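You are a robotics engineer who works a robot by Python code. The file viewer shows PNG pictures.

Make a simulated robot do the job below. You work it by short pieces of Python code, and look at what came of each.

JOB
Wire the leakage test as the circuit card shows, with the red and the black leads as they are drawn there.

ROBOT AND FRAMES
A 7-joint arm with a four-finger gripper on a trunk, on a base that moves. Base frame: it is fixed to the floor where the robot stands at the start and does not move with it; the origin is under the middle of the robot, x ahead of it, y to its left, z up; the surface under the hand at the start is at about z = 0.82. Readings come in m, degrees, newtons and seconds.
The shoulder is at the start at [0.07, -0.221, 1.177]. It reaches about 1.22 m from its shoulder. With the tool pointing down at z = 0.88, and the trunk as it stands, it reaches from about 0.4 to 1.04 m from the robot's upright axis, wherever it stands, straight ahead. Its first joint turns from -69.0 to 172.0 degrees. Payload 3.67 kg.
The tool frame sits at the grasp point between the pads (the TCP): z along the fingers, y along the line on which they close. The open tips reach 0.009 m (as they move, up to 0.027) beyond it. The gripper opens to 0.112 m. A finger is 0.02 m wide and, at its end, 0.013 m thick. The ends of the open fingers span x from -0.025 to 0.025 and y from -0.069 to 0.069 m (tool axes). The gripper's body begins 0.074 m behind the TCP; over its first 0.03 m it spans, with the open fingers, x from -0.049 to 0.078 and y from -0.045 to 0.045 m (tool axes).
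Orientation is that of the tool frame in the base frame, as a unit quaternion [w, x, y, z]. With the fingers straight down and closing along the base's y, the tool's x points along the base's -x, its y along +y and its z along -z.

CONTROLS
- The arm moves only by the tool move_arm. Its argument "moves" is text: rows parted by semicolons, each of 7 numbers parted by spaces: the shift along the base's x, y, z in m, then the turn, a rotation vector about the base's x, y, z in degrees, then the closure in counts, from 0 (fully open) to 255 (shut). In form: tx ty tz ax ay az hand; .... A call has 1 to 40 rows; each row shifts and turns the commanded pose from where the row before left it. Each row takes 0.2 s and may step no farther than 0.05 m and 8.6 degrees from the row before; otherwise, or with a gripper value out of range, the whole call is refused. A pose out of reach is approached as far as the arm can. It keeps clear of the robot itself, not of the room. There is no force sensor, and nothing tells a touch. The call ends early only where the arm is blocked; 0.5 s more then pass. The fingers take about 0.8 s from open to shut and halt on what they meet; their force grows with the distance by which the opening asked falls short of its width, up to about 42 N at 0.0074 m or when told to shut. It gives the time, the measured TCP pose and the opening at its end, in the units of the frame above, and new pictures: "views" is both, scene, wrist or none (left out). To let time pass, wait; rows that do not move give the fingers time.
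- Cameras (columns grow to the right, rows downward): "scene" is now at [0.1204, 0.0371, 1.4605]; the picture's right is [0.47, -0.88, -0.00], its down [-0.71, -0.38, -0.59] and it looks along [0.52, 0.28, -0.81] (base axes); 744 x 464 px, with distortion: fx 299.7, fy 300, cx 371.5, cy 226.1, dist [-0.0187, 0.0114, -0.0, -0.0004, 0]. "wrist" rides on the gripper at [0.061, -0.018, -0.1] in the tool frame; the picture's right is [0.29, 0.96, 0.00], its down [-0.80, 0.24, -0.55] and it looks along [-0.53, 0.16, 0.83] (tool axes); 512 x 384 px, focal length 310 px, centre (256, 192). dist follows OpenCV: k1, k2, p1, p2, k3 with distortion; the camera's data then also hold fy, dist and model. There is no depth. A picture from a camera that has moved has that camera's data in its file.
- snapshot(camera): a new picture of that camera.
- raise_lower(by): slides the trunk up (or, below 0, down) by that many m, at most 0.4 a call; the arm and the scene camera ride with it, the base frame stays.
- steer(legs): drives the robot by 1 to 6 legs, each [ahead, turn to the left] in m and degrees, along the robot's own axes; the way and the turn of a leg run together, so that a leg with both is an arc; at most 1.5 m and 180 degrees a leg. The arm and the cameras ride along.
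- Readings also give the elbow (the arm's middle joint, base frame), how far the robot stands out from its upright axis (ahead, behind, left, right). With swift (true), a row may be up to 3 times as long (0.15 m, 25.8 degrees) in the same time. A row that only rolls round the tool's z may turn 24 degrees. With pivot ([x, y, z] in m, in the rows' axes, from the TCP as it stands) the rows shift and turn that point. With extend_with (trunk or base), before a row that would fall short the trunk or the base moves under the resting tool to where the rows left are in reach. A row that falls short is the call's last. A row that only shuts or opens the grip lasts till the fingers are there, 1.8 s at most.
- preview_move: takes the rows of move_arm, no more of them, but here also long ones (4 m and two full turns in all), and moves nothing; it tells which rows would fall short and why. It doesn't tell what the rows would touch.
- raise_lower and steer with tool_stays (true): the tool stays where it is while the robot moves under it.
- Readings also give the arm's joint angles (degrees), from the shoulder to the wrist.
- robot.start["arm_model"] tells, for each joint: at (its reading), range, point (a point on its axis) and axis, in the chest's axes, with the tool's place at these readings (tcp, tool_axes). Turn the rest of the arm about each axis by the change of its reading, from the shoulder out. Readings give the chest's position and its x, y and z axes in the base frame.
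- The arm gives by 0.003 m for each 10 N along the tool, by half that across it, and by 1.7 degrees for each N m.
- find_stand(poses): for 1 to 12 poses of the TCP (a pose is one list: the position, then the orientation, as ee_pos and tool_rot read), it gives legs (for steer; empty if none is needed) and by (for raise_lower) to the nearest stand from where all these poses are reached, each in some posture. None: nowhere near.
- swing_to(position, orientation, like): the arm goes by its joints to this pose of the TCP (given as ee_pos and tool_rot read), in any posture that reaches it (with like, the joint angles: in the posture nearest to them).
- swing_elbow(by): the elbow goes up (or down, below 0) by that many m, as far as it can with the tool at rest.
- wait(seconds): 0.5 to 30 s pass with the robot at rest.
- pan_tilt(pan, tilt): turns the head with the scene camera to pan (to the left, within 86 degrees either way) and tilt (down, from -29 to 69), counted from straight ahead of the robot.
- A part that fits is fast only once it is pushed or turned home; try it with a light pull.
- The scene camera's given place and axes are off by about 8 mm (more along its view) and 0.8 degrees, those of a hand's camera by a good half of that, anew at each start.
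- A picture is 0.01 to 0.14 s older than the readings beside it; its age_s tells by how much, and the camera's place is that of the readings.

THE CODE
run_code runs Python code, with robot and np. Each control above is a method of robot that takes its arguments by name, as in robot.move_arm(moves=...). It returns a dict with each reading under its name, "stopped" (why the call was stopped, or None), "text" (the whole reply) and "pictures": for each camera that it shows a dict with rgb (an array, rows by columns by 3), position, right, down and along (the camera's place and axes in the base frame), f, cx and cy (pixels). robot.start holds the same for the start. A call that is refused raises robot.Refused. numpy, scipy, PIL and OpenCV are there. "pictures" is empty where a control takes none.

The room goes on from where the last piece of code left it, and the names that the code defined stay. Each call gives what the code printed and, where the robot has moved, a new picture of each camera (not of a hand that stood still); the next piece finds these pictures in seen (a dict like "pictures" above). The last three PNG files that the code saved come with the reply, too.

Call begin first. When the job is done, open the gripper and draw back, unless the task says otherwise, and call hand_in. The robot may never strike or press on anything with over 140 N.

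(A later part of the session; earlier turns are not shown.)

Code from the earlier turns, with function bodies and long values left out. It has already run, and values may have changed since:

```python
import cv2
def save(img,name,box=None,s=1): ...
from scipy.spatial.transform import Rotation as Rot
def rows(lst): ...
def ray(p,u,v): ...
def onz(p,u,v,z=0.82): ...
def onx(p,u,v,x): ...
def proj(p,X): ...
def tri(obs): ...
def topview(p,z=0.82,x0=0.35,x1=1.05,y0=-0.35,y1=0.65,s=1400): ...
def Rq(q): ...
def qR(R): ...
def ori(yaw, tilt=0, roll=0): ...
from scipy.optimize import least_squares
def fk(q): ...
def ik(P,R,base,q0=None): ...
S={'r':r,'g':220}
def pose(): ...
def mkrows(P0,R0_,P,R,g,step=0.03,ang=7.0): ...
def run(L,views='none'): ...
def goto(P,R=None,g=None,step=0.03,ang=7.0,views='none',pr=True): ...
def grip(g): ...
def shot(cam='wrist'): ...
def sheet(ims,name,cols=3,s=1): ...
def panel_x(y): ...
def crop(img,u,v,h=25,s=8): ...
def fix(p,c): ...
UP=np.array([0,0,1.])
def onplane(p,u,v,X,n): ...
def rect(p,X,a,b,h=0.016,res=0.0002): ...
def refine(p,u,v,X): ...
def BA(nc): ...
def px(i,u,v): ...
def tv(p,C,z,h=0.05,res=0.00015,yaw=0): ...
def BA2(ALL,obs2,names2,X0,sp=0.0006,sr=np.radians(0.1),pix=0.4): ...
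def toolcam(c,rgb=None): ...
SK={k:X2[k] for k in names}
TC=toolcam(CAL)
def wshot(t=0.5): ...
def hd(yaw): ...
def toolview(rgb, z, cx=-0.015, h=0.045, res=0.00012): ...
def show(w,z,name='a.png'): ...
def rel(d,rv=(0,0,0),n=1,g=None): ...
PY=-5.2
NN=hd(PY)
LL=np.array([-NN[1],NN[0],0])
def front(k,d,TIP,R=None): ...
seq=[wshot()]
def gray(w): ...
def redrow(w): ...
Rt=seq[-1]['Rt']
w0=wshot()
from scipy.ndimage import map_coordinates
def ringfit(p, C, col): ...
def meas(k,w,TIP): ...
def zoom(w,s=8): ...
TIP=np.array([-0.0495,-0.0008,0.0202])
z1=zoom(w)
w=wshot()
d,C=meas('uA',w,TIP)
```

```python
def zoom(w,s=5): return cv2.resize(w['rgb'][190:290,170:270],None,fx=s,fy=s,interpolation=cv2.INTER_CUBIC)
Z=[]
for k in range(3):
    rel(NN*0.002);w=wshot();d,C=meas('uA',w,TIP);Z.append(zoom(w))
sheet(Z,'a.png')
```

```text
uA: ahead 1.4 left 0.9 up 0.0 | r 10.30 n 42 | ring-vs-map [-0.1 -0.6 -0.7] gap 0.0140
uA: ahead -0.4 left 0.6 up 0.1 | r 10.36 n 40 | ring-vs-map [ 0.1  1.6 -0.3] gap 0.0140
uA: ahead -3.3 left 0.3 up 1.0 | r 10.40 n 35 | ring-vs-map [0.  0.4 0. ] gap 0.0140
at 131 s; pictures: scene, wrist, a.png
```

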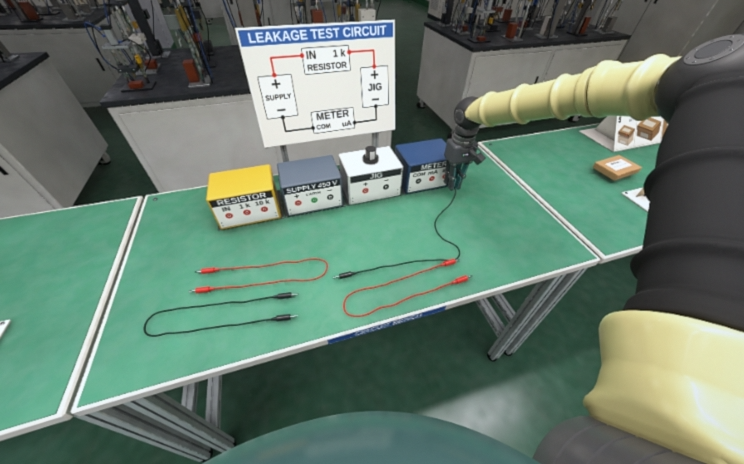

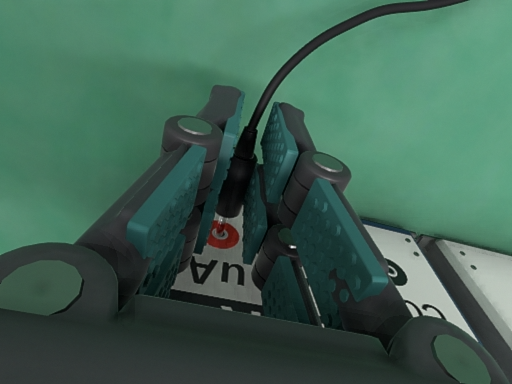

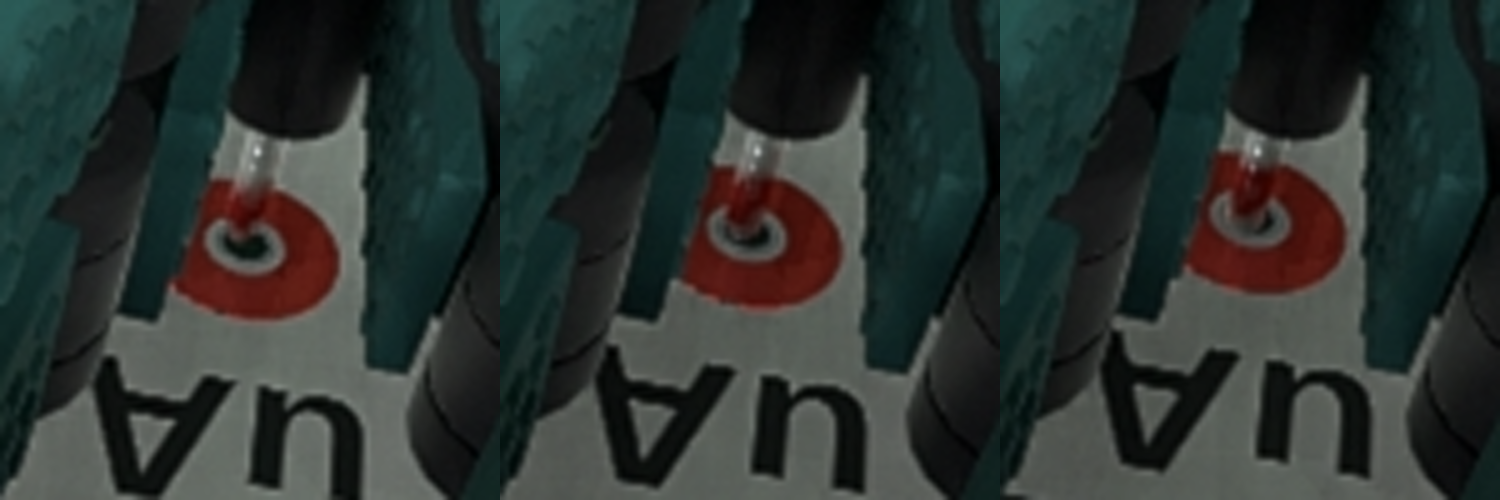

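```python
Z=[]
def prog(k,w):
    T=(w['Pt']+w['P'])/2+w['Rt']@TIP;d=SK[k]-T
    print('  by readings: depth %.1f left %.1f up %.1f gap %.4f'%(-d@NN*1000,d@LL*1000,d[2]*1000,S['r']['finger_gap']));return -d@NN
for k in range(3):
    rel(NN*0.003+(LL*0.0004 if k==0 else 0));w=wshot();prog('uA',w);Z.append(zoom(w))
sheet(Z,'a.png')
```

```text
by readings: depth 5.5 left -1.4 up 0.3 gap 0.0140
  by readings: depth 8.1 left -0.1 up 1.6 gap 0.0140
  by readings: depth 11.0 left 0.3 up 1.0 gap 0.0140
at 134 s; pictures: scene, wrist, a.png
```

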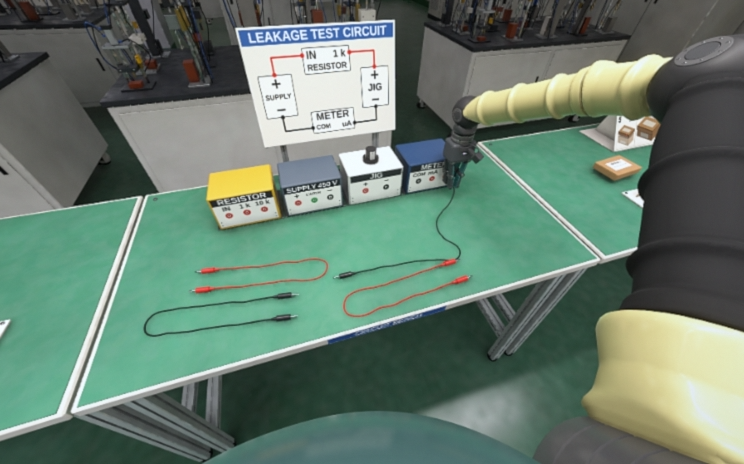

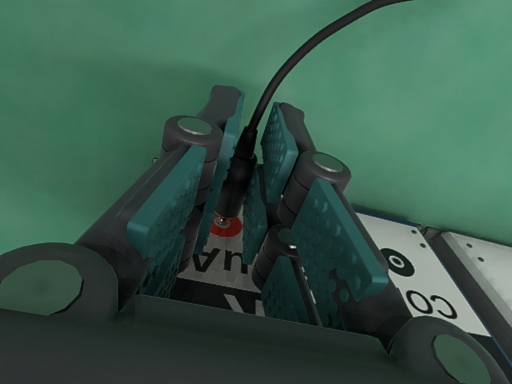

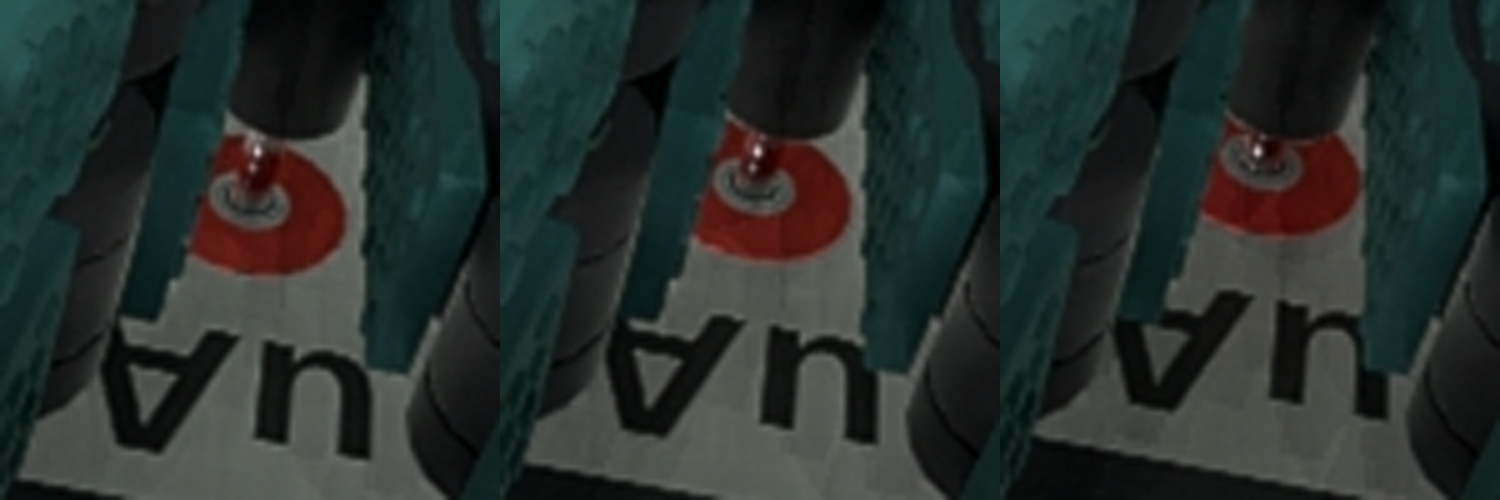

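```python
def zoom(w,s=4): return cv2.resize(w['rgb'][120:290,170:290],None,fx=s*0.8,fy=s*0.8,interpolation=cv2.INTER_CUBIC)
def ringtop(w):
    # farthest visible edge of coloured/black ring along the pin line, as tool x on the plane z=axis
    p=dict(TC);xs=np.arange(-0.030,-0.075,-0.0001);uv=proj(p,np.c_[xs,np.full(len(xs),0.001),np.full(len(xs),0.0202)])
    g=map_coordinates(w['rgb'][...,2].astype(float),[uv[:,1],uv[:,0]],order=1);dg=np.gradient(cv2.GaussianBlur(g.reshape(-1,1),(1,9),2).ravel())
    from scipy.signal import find_peaks
    pk,_=find_peaks(dg,height=dg.max()*0.4);return np.round(xs[pk]*1000,1)
Z=[];print(ringtop(w))
for k in range(4):
    rel(NN*0.0025);w=wshot();prog('uA',w);print(ringtop(w));Z.append(zoom(w))
sheet(Z,'a.png',4)
```

```text
[-35.7 -40.5 -49. ]
  by readings: depth 12.2 left -0.3 up 1.3 gap 0.0140
[-35.7 -39.2 -46.9 -63.3]
  by readings: depth 13.9 left -1.2 up 0.3 gap 0.0140
[-35.7 -37.8 -44.8 -61. ]
  by readings: depth 14.6 left -1.1 up 1.3 gap 0.0140
[-35.8 -36.5 -44.  -60.4]
  by readings: depth 18.4 left -0.1 up 1.4 gap 0.0140
[-39.8]
at 138 s; pictures: scene, wrist, a.png
```

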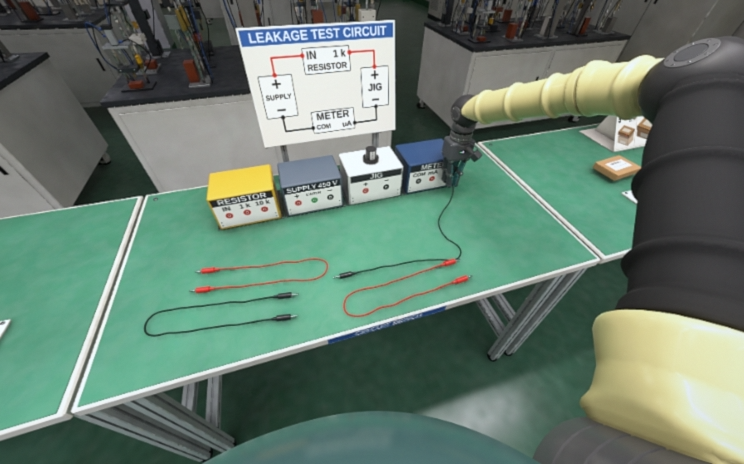

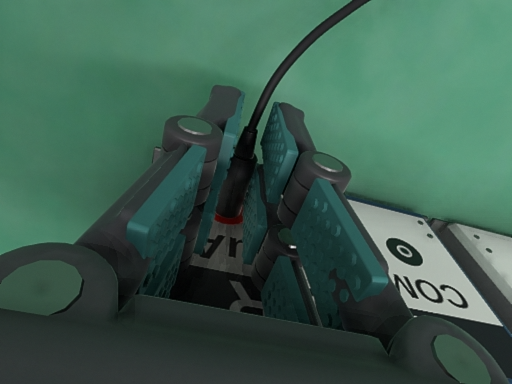

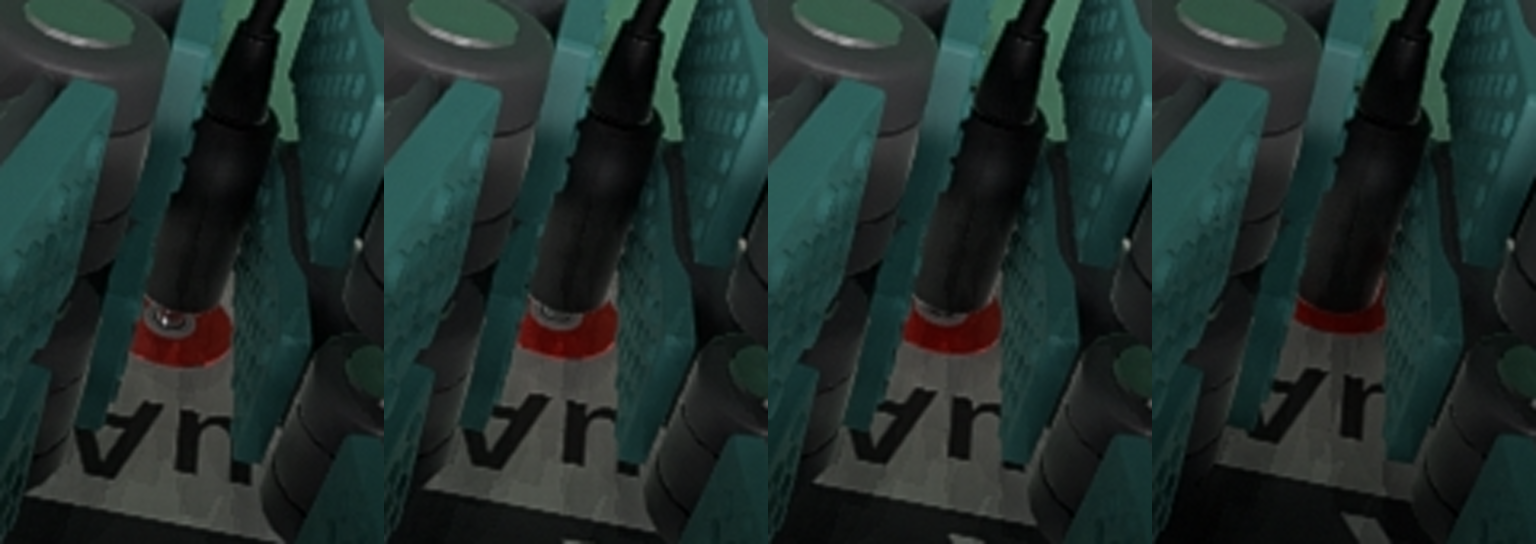

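```python
Z=[]
for k in range(2):
    rel(NN*0.002);w=wshot();prog('uA',w);print(ringtop(w),S['r']['tool_rot']);Z.append(zoom(w))
sheet(Z,'a.png',4)
```

```text
by readings: depth 18.6 left -0.1 up 0.3 gap 0.0140
[-39.8] [-0.005, 0.045, 0.999, 0.004]
  by readings: depth 18.7 left -0.4 up 0.3 gap 0.0140
[-39.8] [-0.006, 0.046, 0.999, 0.004]
at 140 s; pictures: scene, wrist, a.png
```

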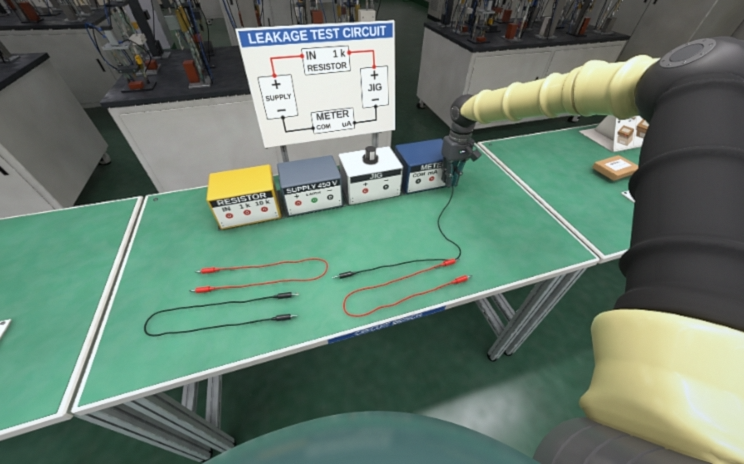

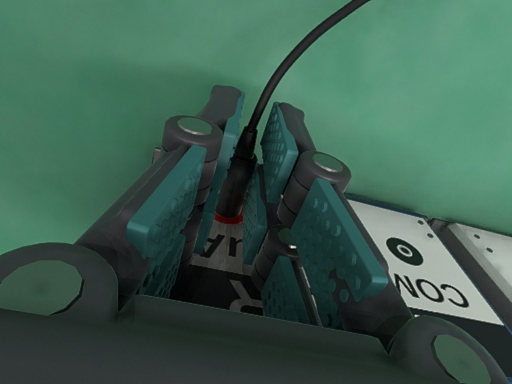

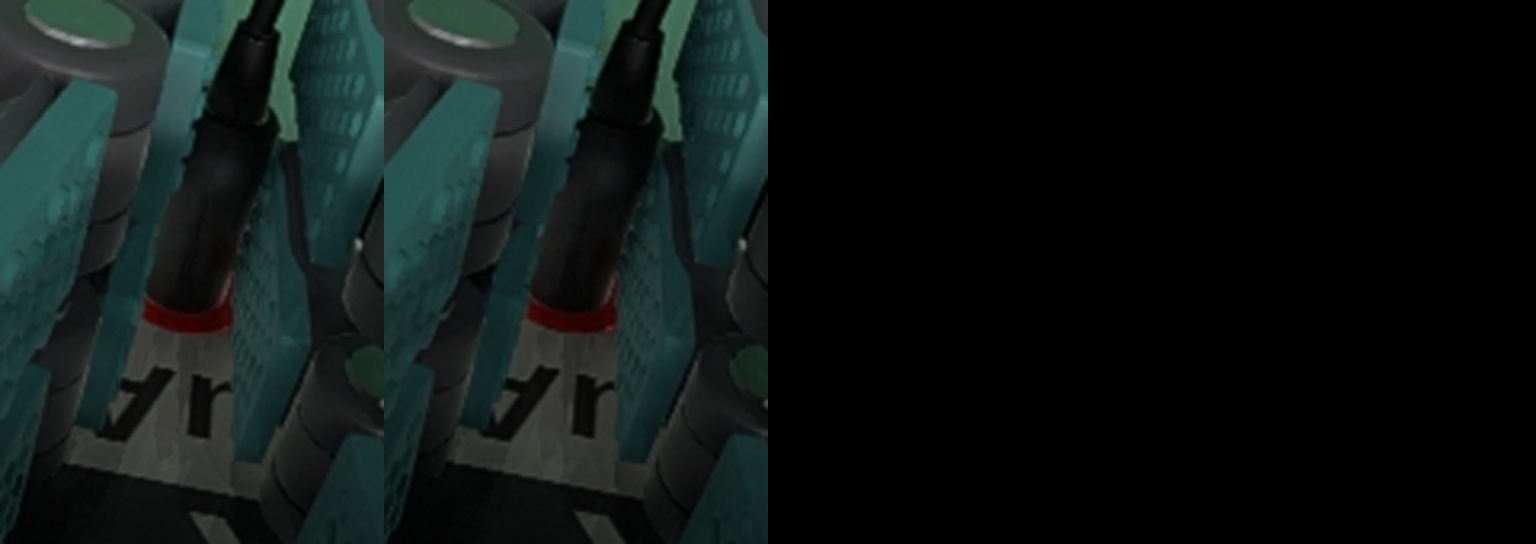

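```python
for dd in (-0.004,-0.0025,-0.0015):
    rel(NN*dd);w=wshot();prog('uA',w);print(ringtop(w),S['r']['tool_rot'])
rel(NN*0.003);w=wshot();prog('uA',w);print(ringtop(w),S['r']['tool_rot'])
grip(180)
rel(-NN*0.006+UP*0.0);rel(-NN*0.01+UP*0.05,n=4)
w=wshot();save(w['rgb'],'a.png',(106,80,406,330),4)
```

```text
by readings: depth 18.3 left -0.9 up 1.3 gap 0.0140
[-39.8] [-0.004, 0.044, 0.999, 0.003]
  by readings: depth 18.9 left -0.2 up 1.0 gap 0.0140
[-39.8 -55.7] [0.0, 0.045, 0.999, 0.003]
  by readings: depth 19.2 left -0.3 up 0.9 gap 0.0140
[-39.9 -54.9 -55.7] [0.001, 0.046, 0.999, 0.003]
  by readings: depth 18.8 left -0.7 up 0.6 gap 0.0140
[-39.8 -55.6] [-0.002, 0.045, 0.999, 0.004]
gap 0.0332
at 149 s; pictures: scene, wrist, a.png
```

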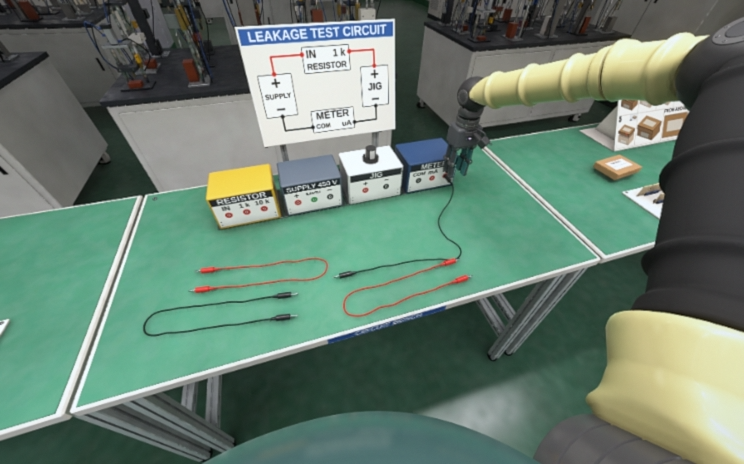

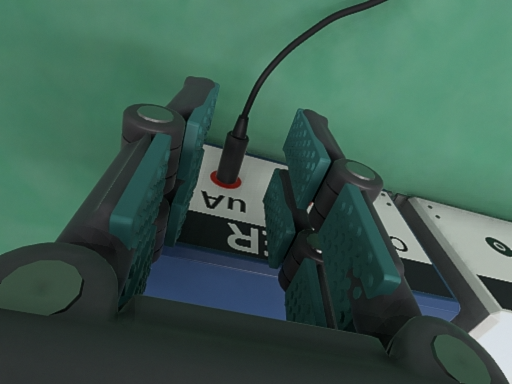

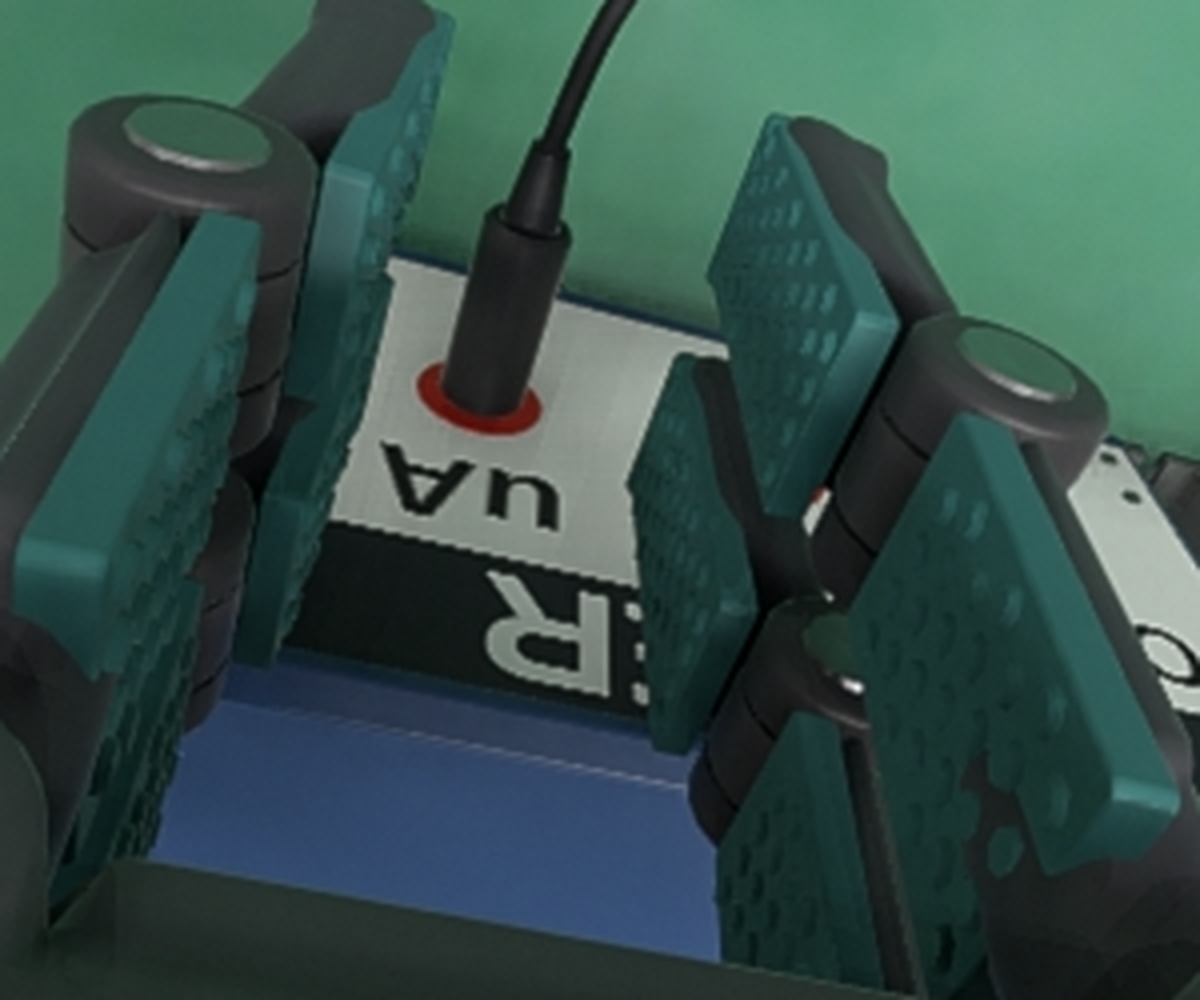

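```python
ZP=0.827;ZG=0.8475
goto([0.80,-0.15,0.96],ori(PY),g=165)
goto([0.74,0.05,0.96],ori(40))
def hover(tip,yaw,z=0.89):
    G=np.array([tip[0],tip[1],0])-hd(yaw)*0.05;G[2]=z
    goto(G,ori(yaw),g=165);w=wshot()
    zz=(w['P'][2]+w['Pt'][2])/2-ZP;show(w,zz);print('plane z',zz);return w,zz
w,zz=hover((0.687,0.25),84)
```

```text
at [ 0.8018 -0.1498  0.9603] err [1.8 0.2 0.3] [-0.11  0.01 -0.07] gap 0.039 q [131.9, 48.8, 27.5, 94.8, -63.1, -62.5, 23.2]
at [0.7397 0.0471 0.9595] err [-0.3 -2.9 -0.5] [ 0.15 -0.07 -0.12] gap 0.039 q [131.5, 43.4, 35.3, 113.4, -69.3, -59.2, 3.5]
at [0.6816 0.2013 0.8903] err [-0.2  1.   0.3] [-0.17 -0.15  0.16] gap 0.039 q [122.6, 32.3, 42.1, 122.3, -79.0, -52.7, -16.3]
plane z 0.0641807030001581
at 156 s; pictures: scene, wrist, a.png
```

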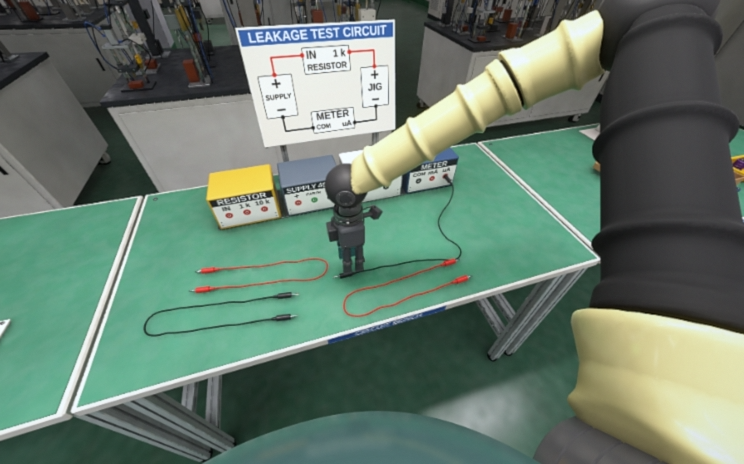

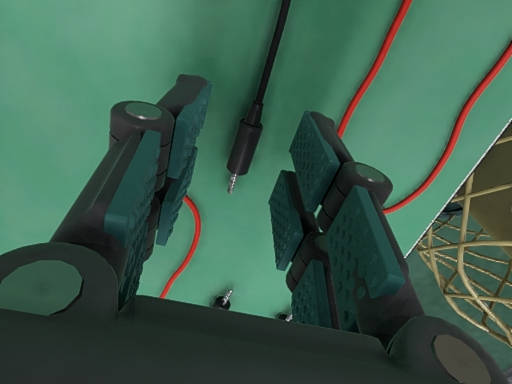

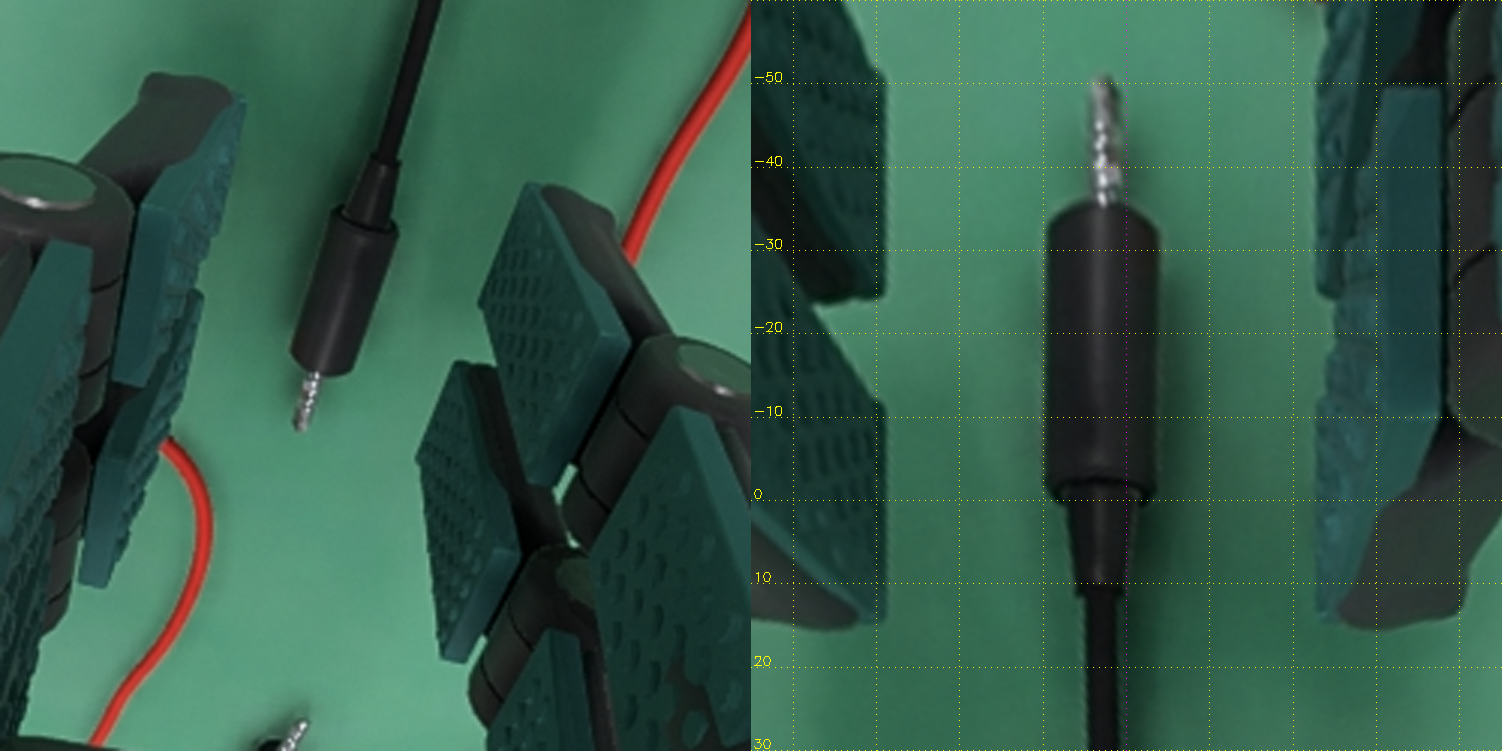

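```python
def zt(w): return (w['P'][2]+w['Pt'][2])/2
def descend(w,tipxy,dyaw=0):
    # tipxy: measured pin tip in tool frame (mm); dyaw: turn about base z
    Rt=w['Rt'];zz=zt(w)-ZP
    T=Rt@np.array([tipxy[0]/1000,tipxy[1]/1000,zz])
    Rn=Rot.from_euler('z',dyaw,degrees=True).as_matrix()@Rt
    d=T-Rn@np.array([-0.0502,-0.0007,0.0202])
    rel([d[0],d[1],0],[0,0,dyaw],n=max(2,int(abs(dyaw)/6)+1,int(np.hypot(d[0],d[1])/0.02)+1))
    rel([0,0,ZG+0.005-zt(w)],n=3);w=wshot()
    rel([0,0,ZG-zt(w)],n=1);w=wshot();print('z',zt(w));show(w,zt(w)-ZP);return w
w=descend(w,(-51,2.7))
```

```text
z 0.8481074721941819
at 159 s; pictures: scene, wrist, a.png
```

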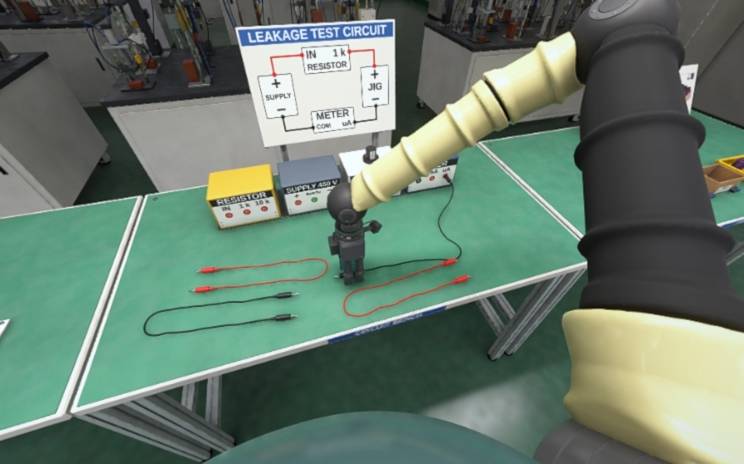

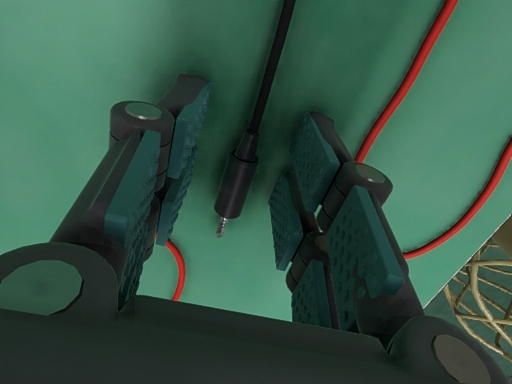

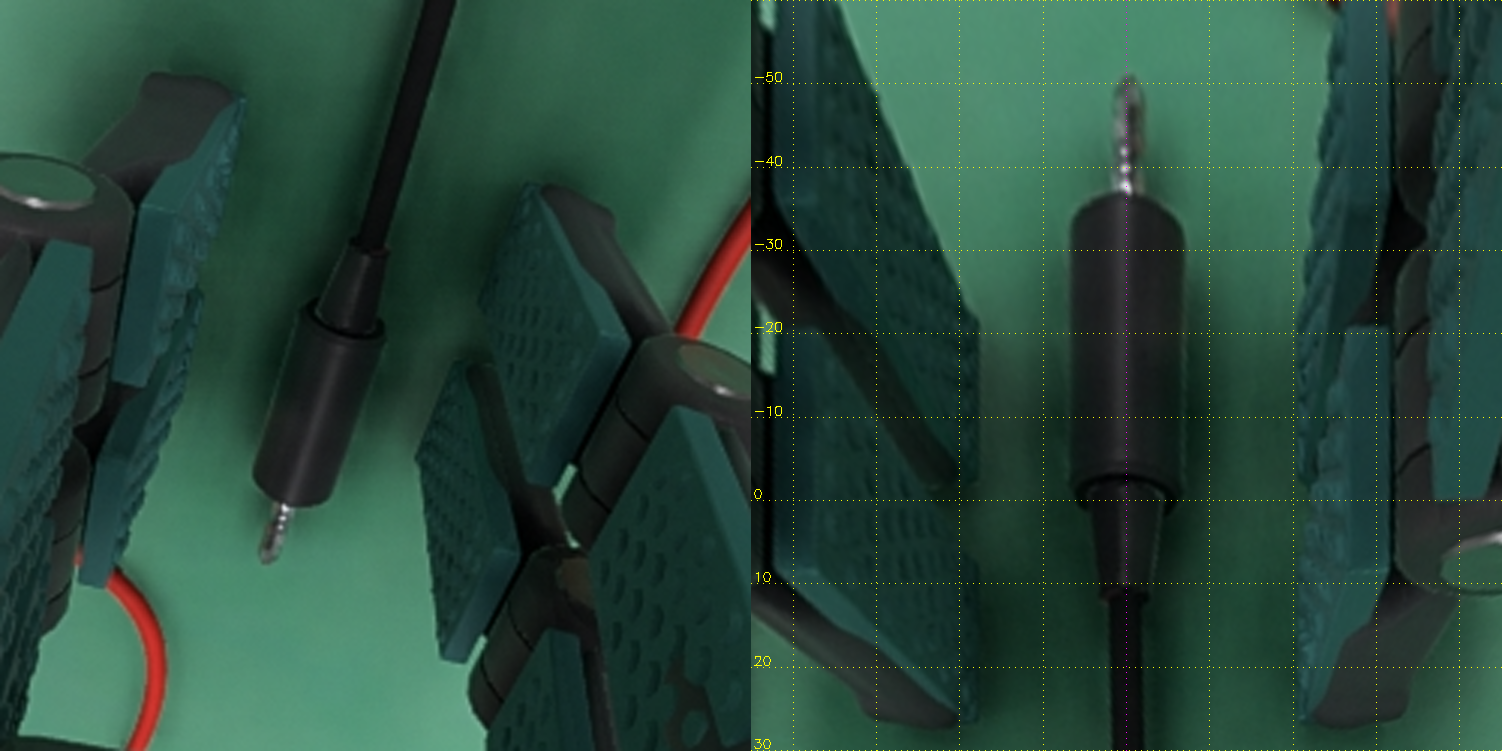

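```python
def pick(lift=0.04):
    zs=[]
    grip(205);w=wshot();zs.append(zt(w));grip(255);w=wshot();zs.append(zt(w))
    za=np.mean(zs)-ZP;print('axis z in tool',za,zs)
    rel([0,0,lift],n=4);w=wshot();print('gap',S['r']['finger_gap']);show(w,za);return w,za
rel([0,0,-0.0004])
w,za=pick()
```

```text
gap 0.0219
gap 0.0133
axis z in tool 0.02043194221068456 [np.float64(0.847622807427421), np.float64(0.847241076993948)]
gap 0.0133
at 164 s; pictures: scene, wrist, a.png
```

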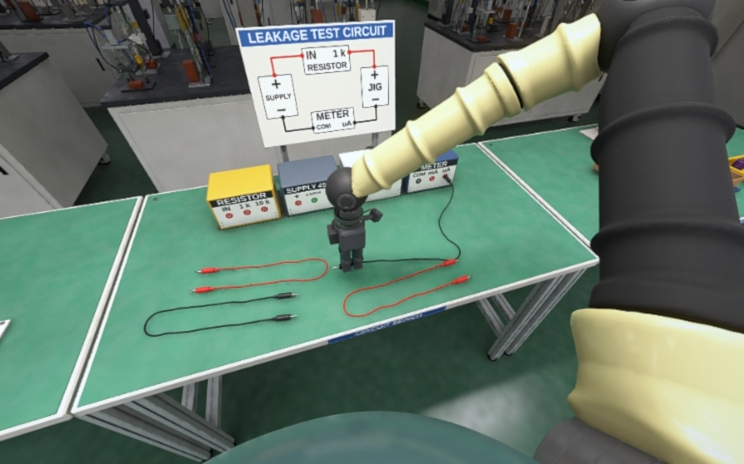

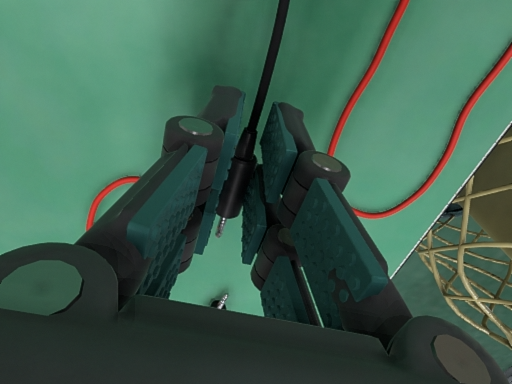

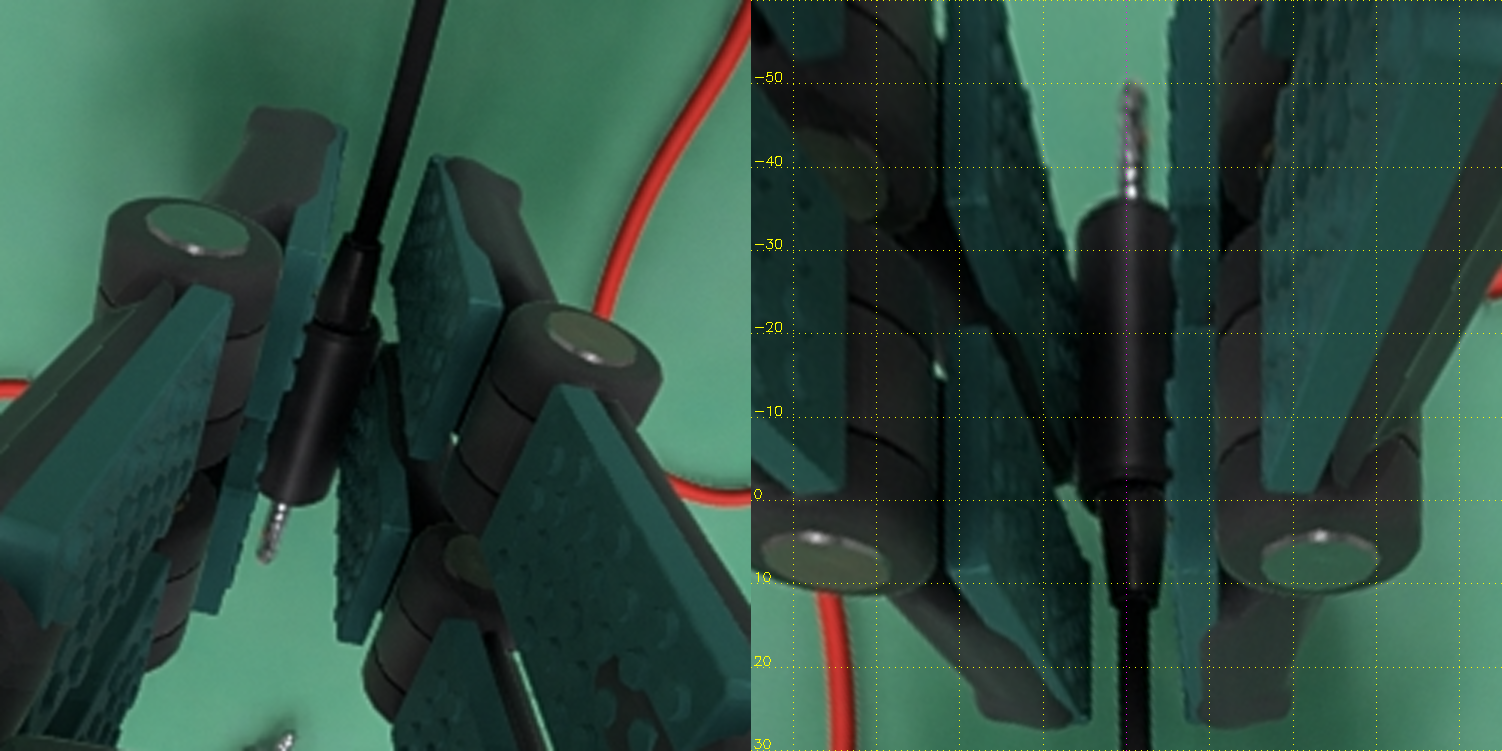

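```python
TIP=np.array([-0.0498,-0.0007,0.0203])
goto([0.72,0.22,0.98],ori(70),step=0.02)
goto([0.84,0.24,0.99],ori(30),step=0.02)
def approach(k,TIP):
    goto(front(k,0.035,TIP)+[0,0,0.04],ori(PY),step=0.02,ang=6)
    goto(front(k,0.022,TIP),ori(PY),step=0.015)
    w=wshot();d,C=meas(k,w,TIP);w1=w
    if abs(d@LL)>0.005 or abs(d[2])>0.005: print('check');show(w,TIP[2]);return w
    rel(d-NN*0.009,n=2);w=wshot();d,C=meas(k,w,TIP)
    if abs(d@LL)>0.004 or abs(d[2])>0.004: print('check');show(w,TIP[2]);return w
    rel(d-NN*0.003,n=2);w=wshot();d,C=meas(k,w,TIP)
    show(w1,TIP[2],'a.png')
    save(w['rgb'],'b.png',(175,195,270,290),8);return w
w=approach('J-',TIP)
```

```text
at [0.7206 0.2204 0.9815] err [0.6 0.4 1.5] [0.09 0.07 0.21] gap 0.0133 q [127.7, 31.1, 46.7, 117.1, -67.7, -58.9, -9.4]
at [0.8393 0.2392 0.9884] err [-0.7 -0.8 -1.6] [-0.28  0.16  0.13] gap 0.0133 q [125.0, 21.6, 44.8, 98.9, -57.8, -59.5, 18.3]
at [ 0.8436 -0.0015  0.9351] err [ 0.9 -0.9 -0.4] [ 0.24  0.22 -0.19] gap 0.0133 q [126.6, 35.8, 30.8, 96.2, -58.8, -56.0, 33.7]
at [0.8542 0.0006 0.8957] err [-1.4  2.4  0.2] [ 0.1  -0.35 -0.19] gap 0.0133 q [122.7, 34.5, 30.7, 94.1, -59.9, -53.1, 33.8]
J-: ahead 21.5 left -0.5 up 0.4 | r 10.28 n 53 | ring-vs-map [0.  0.5 0.7] gap 0.0133
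J-: ahead 10.2 left -0.1 up -1.9 | r 10.42 n 46 | ring-vs-map [-0.  -0.2 -0.3] gap 0.0133
J-: ahead 2.1 left -0.6 up 0.7 | r 10.42 n 41 | ring-vs-map [0.  0.1 2. ] gap 0.0133
at 175 s; pictures: scene, wrist, a.png, b.png
```

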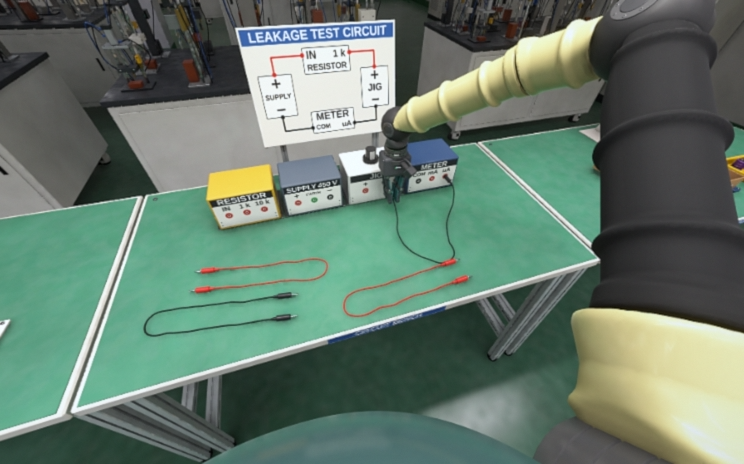

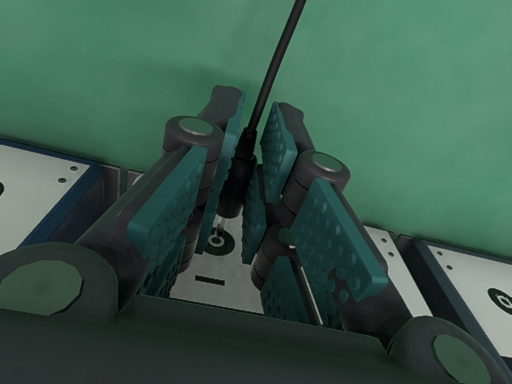

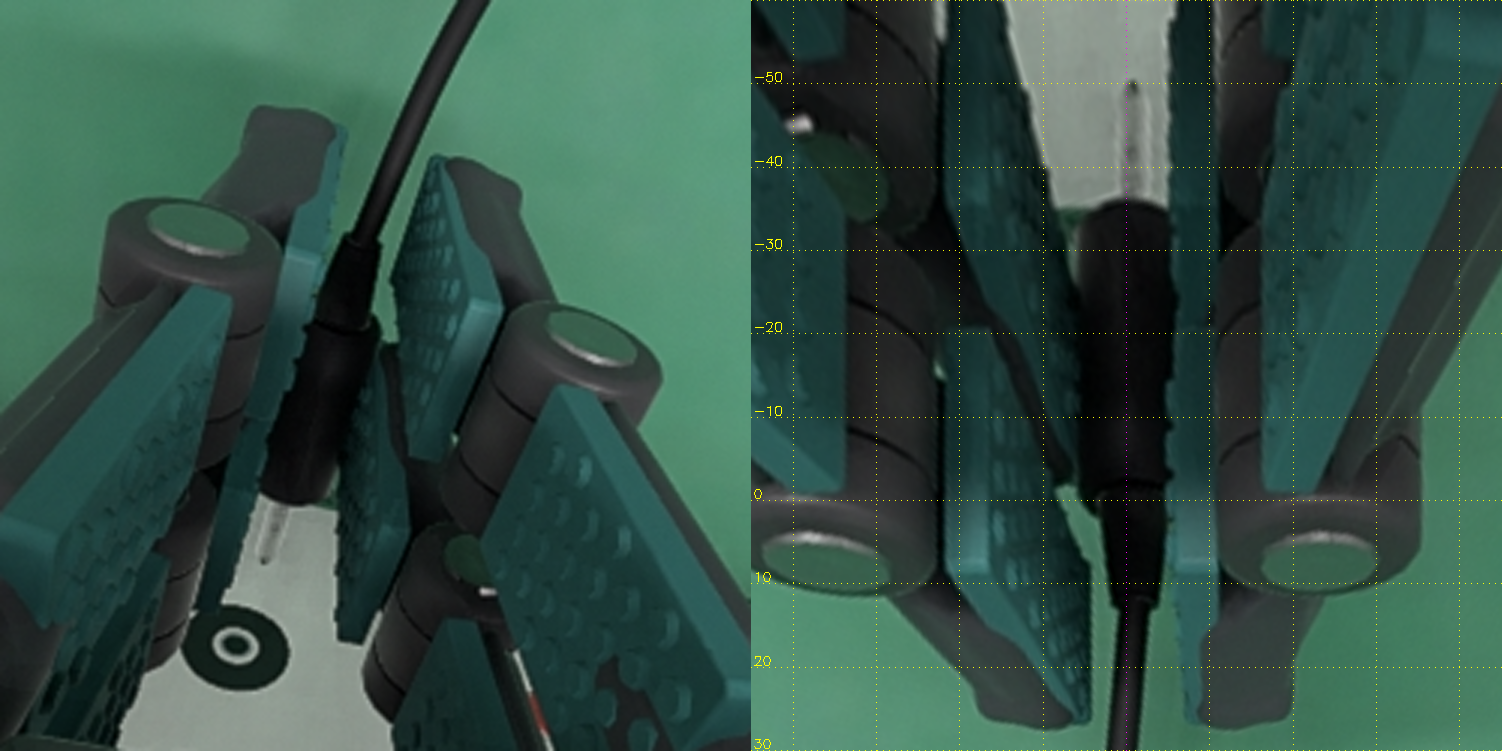

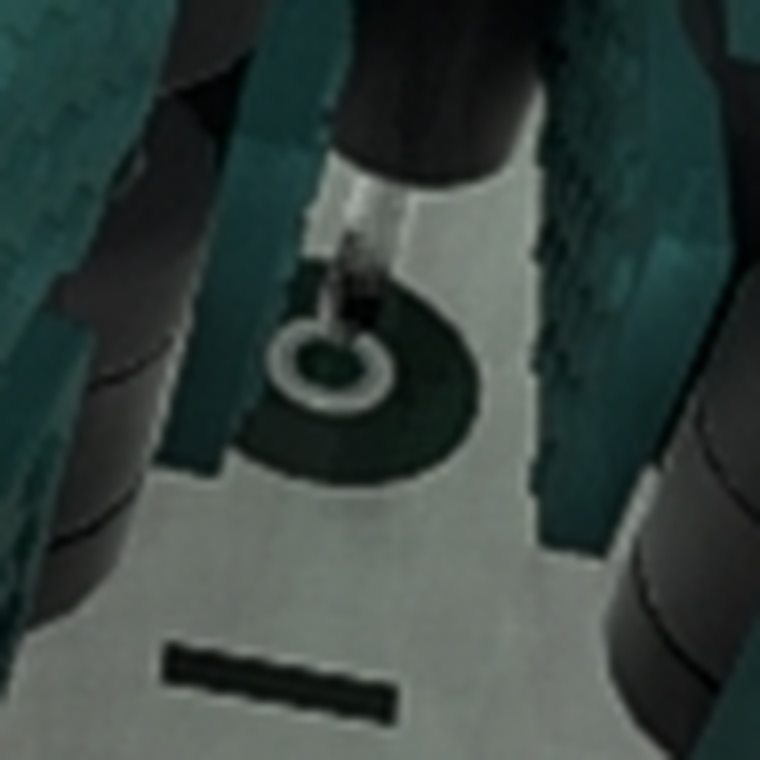

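```python
def insert(k,w,corr=(0,0)):
    Z=[];dep=prog(k,w);cmd=dep
    for i,st in enumerate([0.003,0.003,0.003,0.004,0.004,0.003,0.003,0.003,0.002,0.002]):
        rel(NN*st+((LL*corr[0]+UP*corr[1])/1000 if i==0 else 0));cmd+=st;w=wshot();dep=prog(k,w);Z.append(zoom(w))
        if dep<0.008 and cmd-dep>0.004: print('BLOCKED');break
        if cmd>0.0245: break
    print('cmd',cmd,'dep',dep,ringtop(w),S['r']['tool_rot']);sheet(Z,'a.png',5,0.8);return w,cmd,dep
w,cmd,dep=insert('J-',w,(-0.5,0.3))
```

```text
by readings: depth -2.6 left -0.7 up -0.7 gap 0.0133
  by readings: depth 0.4 left -0.2 up -1.6 gap 0.0133
  by readings: depth 4.2 left -0.7 up 0.8 gap 0.0133
  by readings: depth 5.4 left 0.5 up -0.0 gap 0.0133
  by readings: depth 9.3 left -0.8 up 0.4 gap 0.0133
  by readings: depth 12.6 left -0.3 up 0.3 gap 0.0133
  by readings: depth 13.6 left -0.3 up 0.4 gap 0.0133
  by readings: depth 18.3 left -1.5 up 0.6 gap 0.0133
  by readings: depth 17.9 left -0.6 up -0.3 gap 0.0133
  by readings: depth 18.1 left -0.3 up -0.2 gap 0.0133
cmd 0.025407740393799463 dep 0.01808188026935933 [-39.8 -58.7] [-0.003, 0.045, 0.999, 0.003]
at 184 s; pictures: scene, wrist, a.png
```

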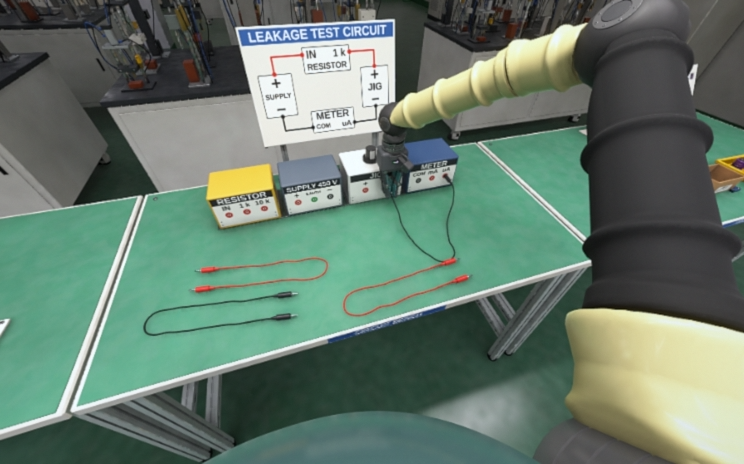

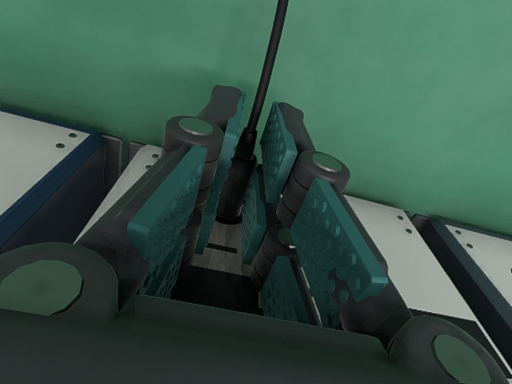

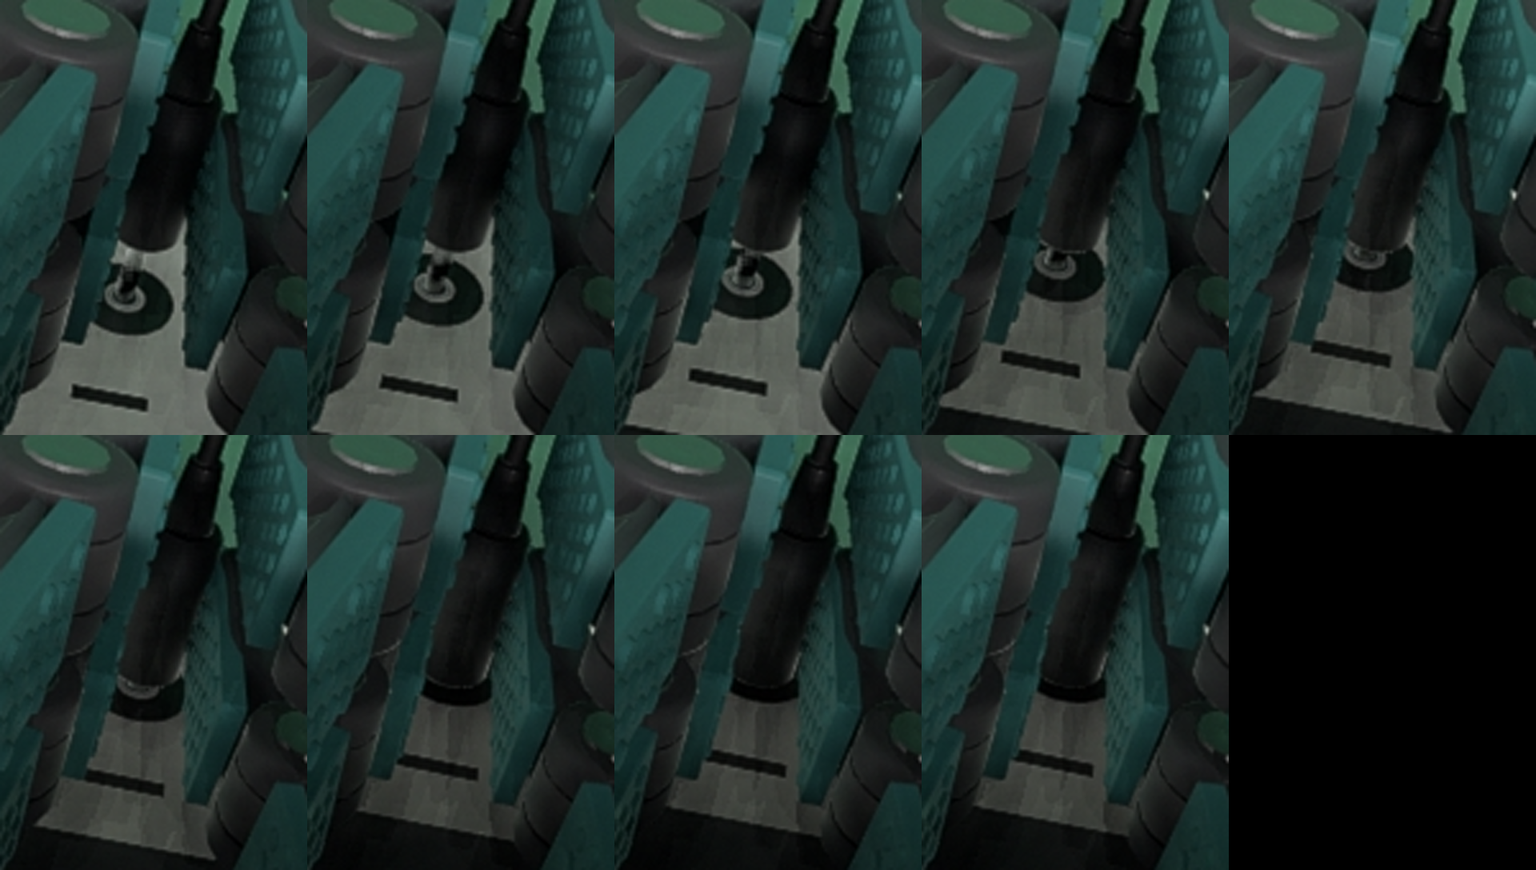

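```python
def release(k,cmd,dep,name='b.png'):
    rel(-NN*(cmd-dep+0.001),n=2);w=wshot();prog(k,w);print('pull',ringtop(w),S['r']['tool_rot'])
    rel(NN*0.0028);w=wshot();prog(k,w)
    grip(185)
    rel(-NN*0.006);rel(-NN*0.01+UP*0.05,n=4)
    w=wshot();save(w['rgb'],name,(106,80,406,330),3)
    rel(-NN*0.03+UP*0.02,n=2)
release('J-',cmd,dep)
goto([0.81,0.3,0.96],ori(35),g=165)
goto([0.82,0.52,0.94],ori(77))
w,zz=hover((0.835,0.60),77)
```

```text
by readings: depth 18.5 left 0.1 up -0.5 gap 0.0133
pull [-39.9 -59.3] [0.003, 0.045, 0.999, 0.002]
  by readings: depth 18.5 left -0.4 up 0.2 gap 0.0133
gap 0.0311
at [0.8096 0.2969 0.959 ] err [-0.4 -3.1 -1. ] [-0.36  0.01 -0.2 ] gap 0.0395 q [123.7, 17.4, 45.9, 102.2, -59.8, -56.2, 21.0]
at [0.8195 0.5237 0.9411] err [-0.5  3.7  1.1] [ 0.11  0.23 -0.07] gap 0.0395 q [113.8, -0.1, 58.3, 87.7, -61.2, -62.4, -9.9]
at [0.8244 0.5499 0.8894] err [ 0.6 -1.4 -0.6] [-0.2  -0.3  -0.07] gap 0.0395 q [110.1, -3.8, 56.8, 84.2, -63.2, -60.4, -8.7]
plane z 0.061482036118999384
at 196 s; pictures: scene, wrist, b.png, a.png
```

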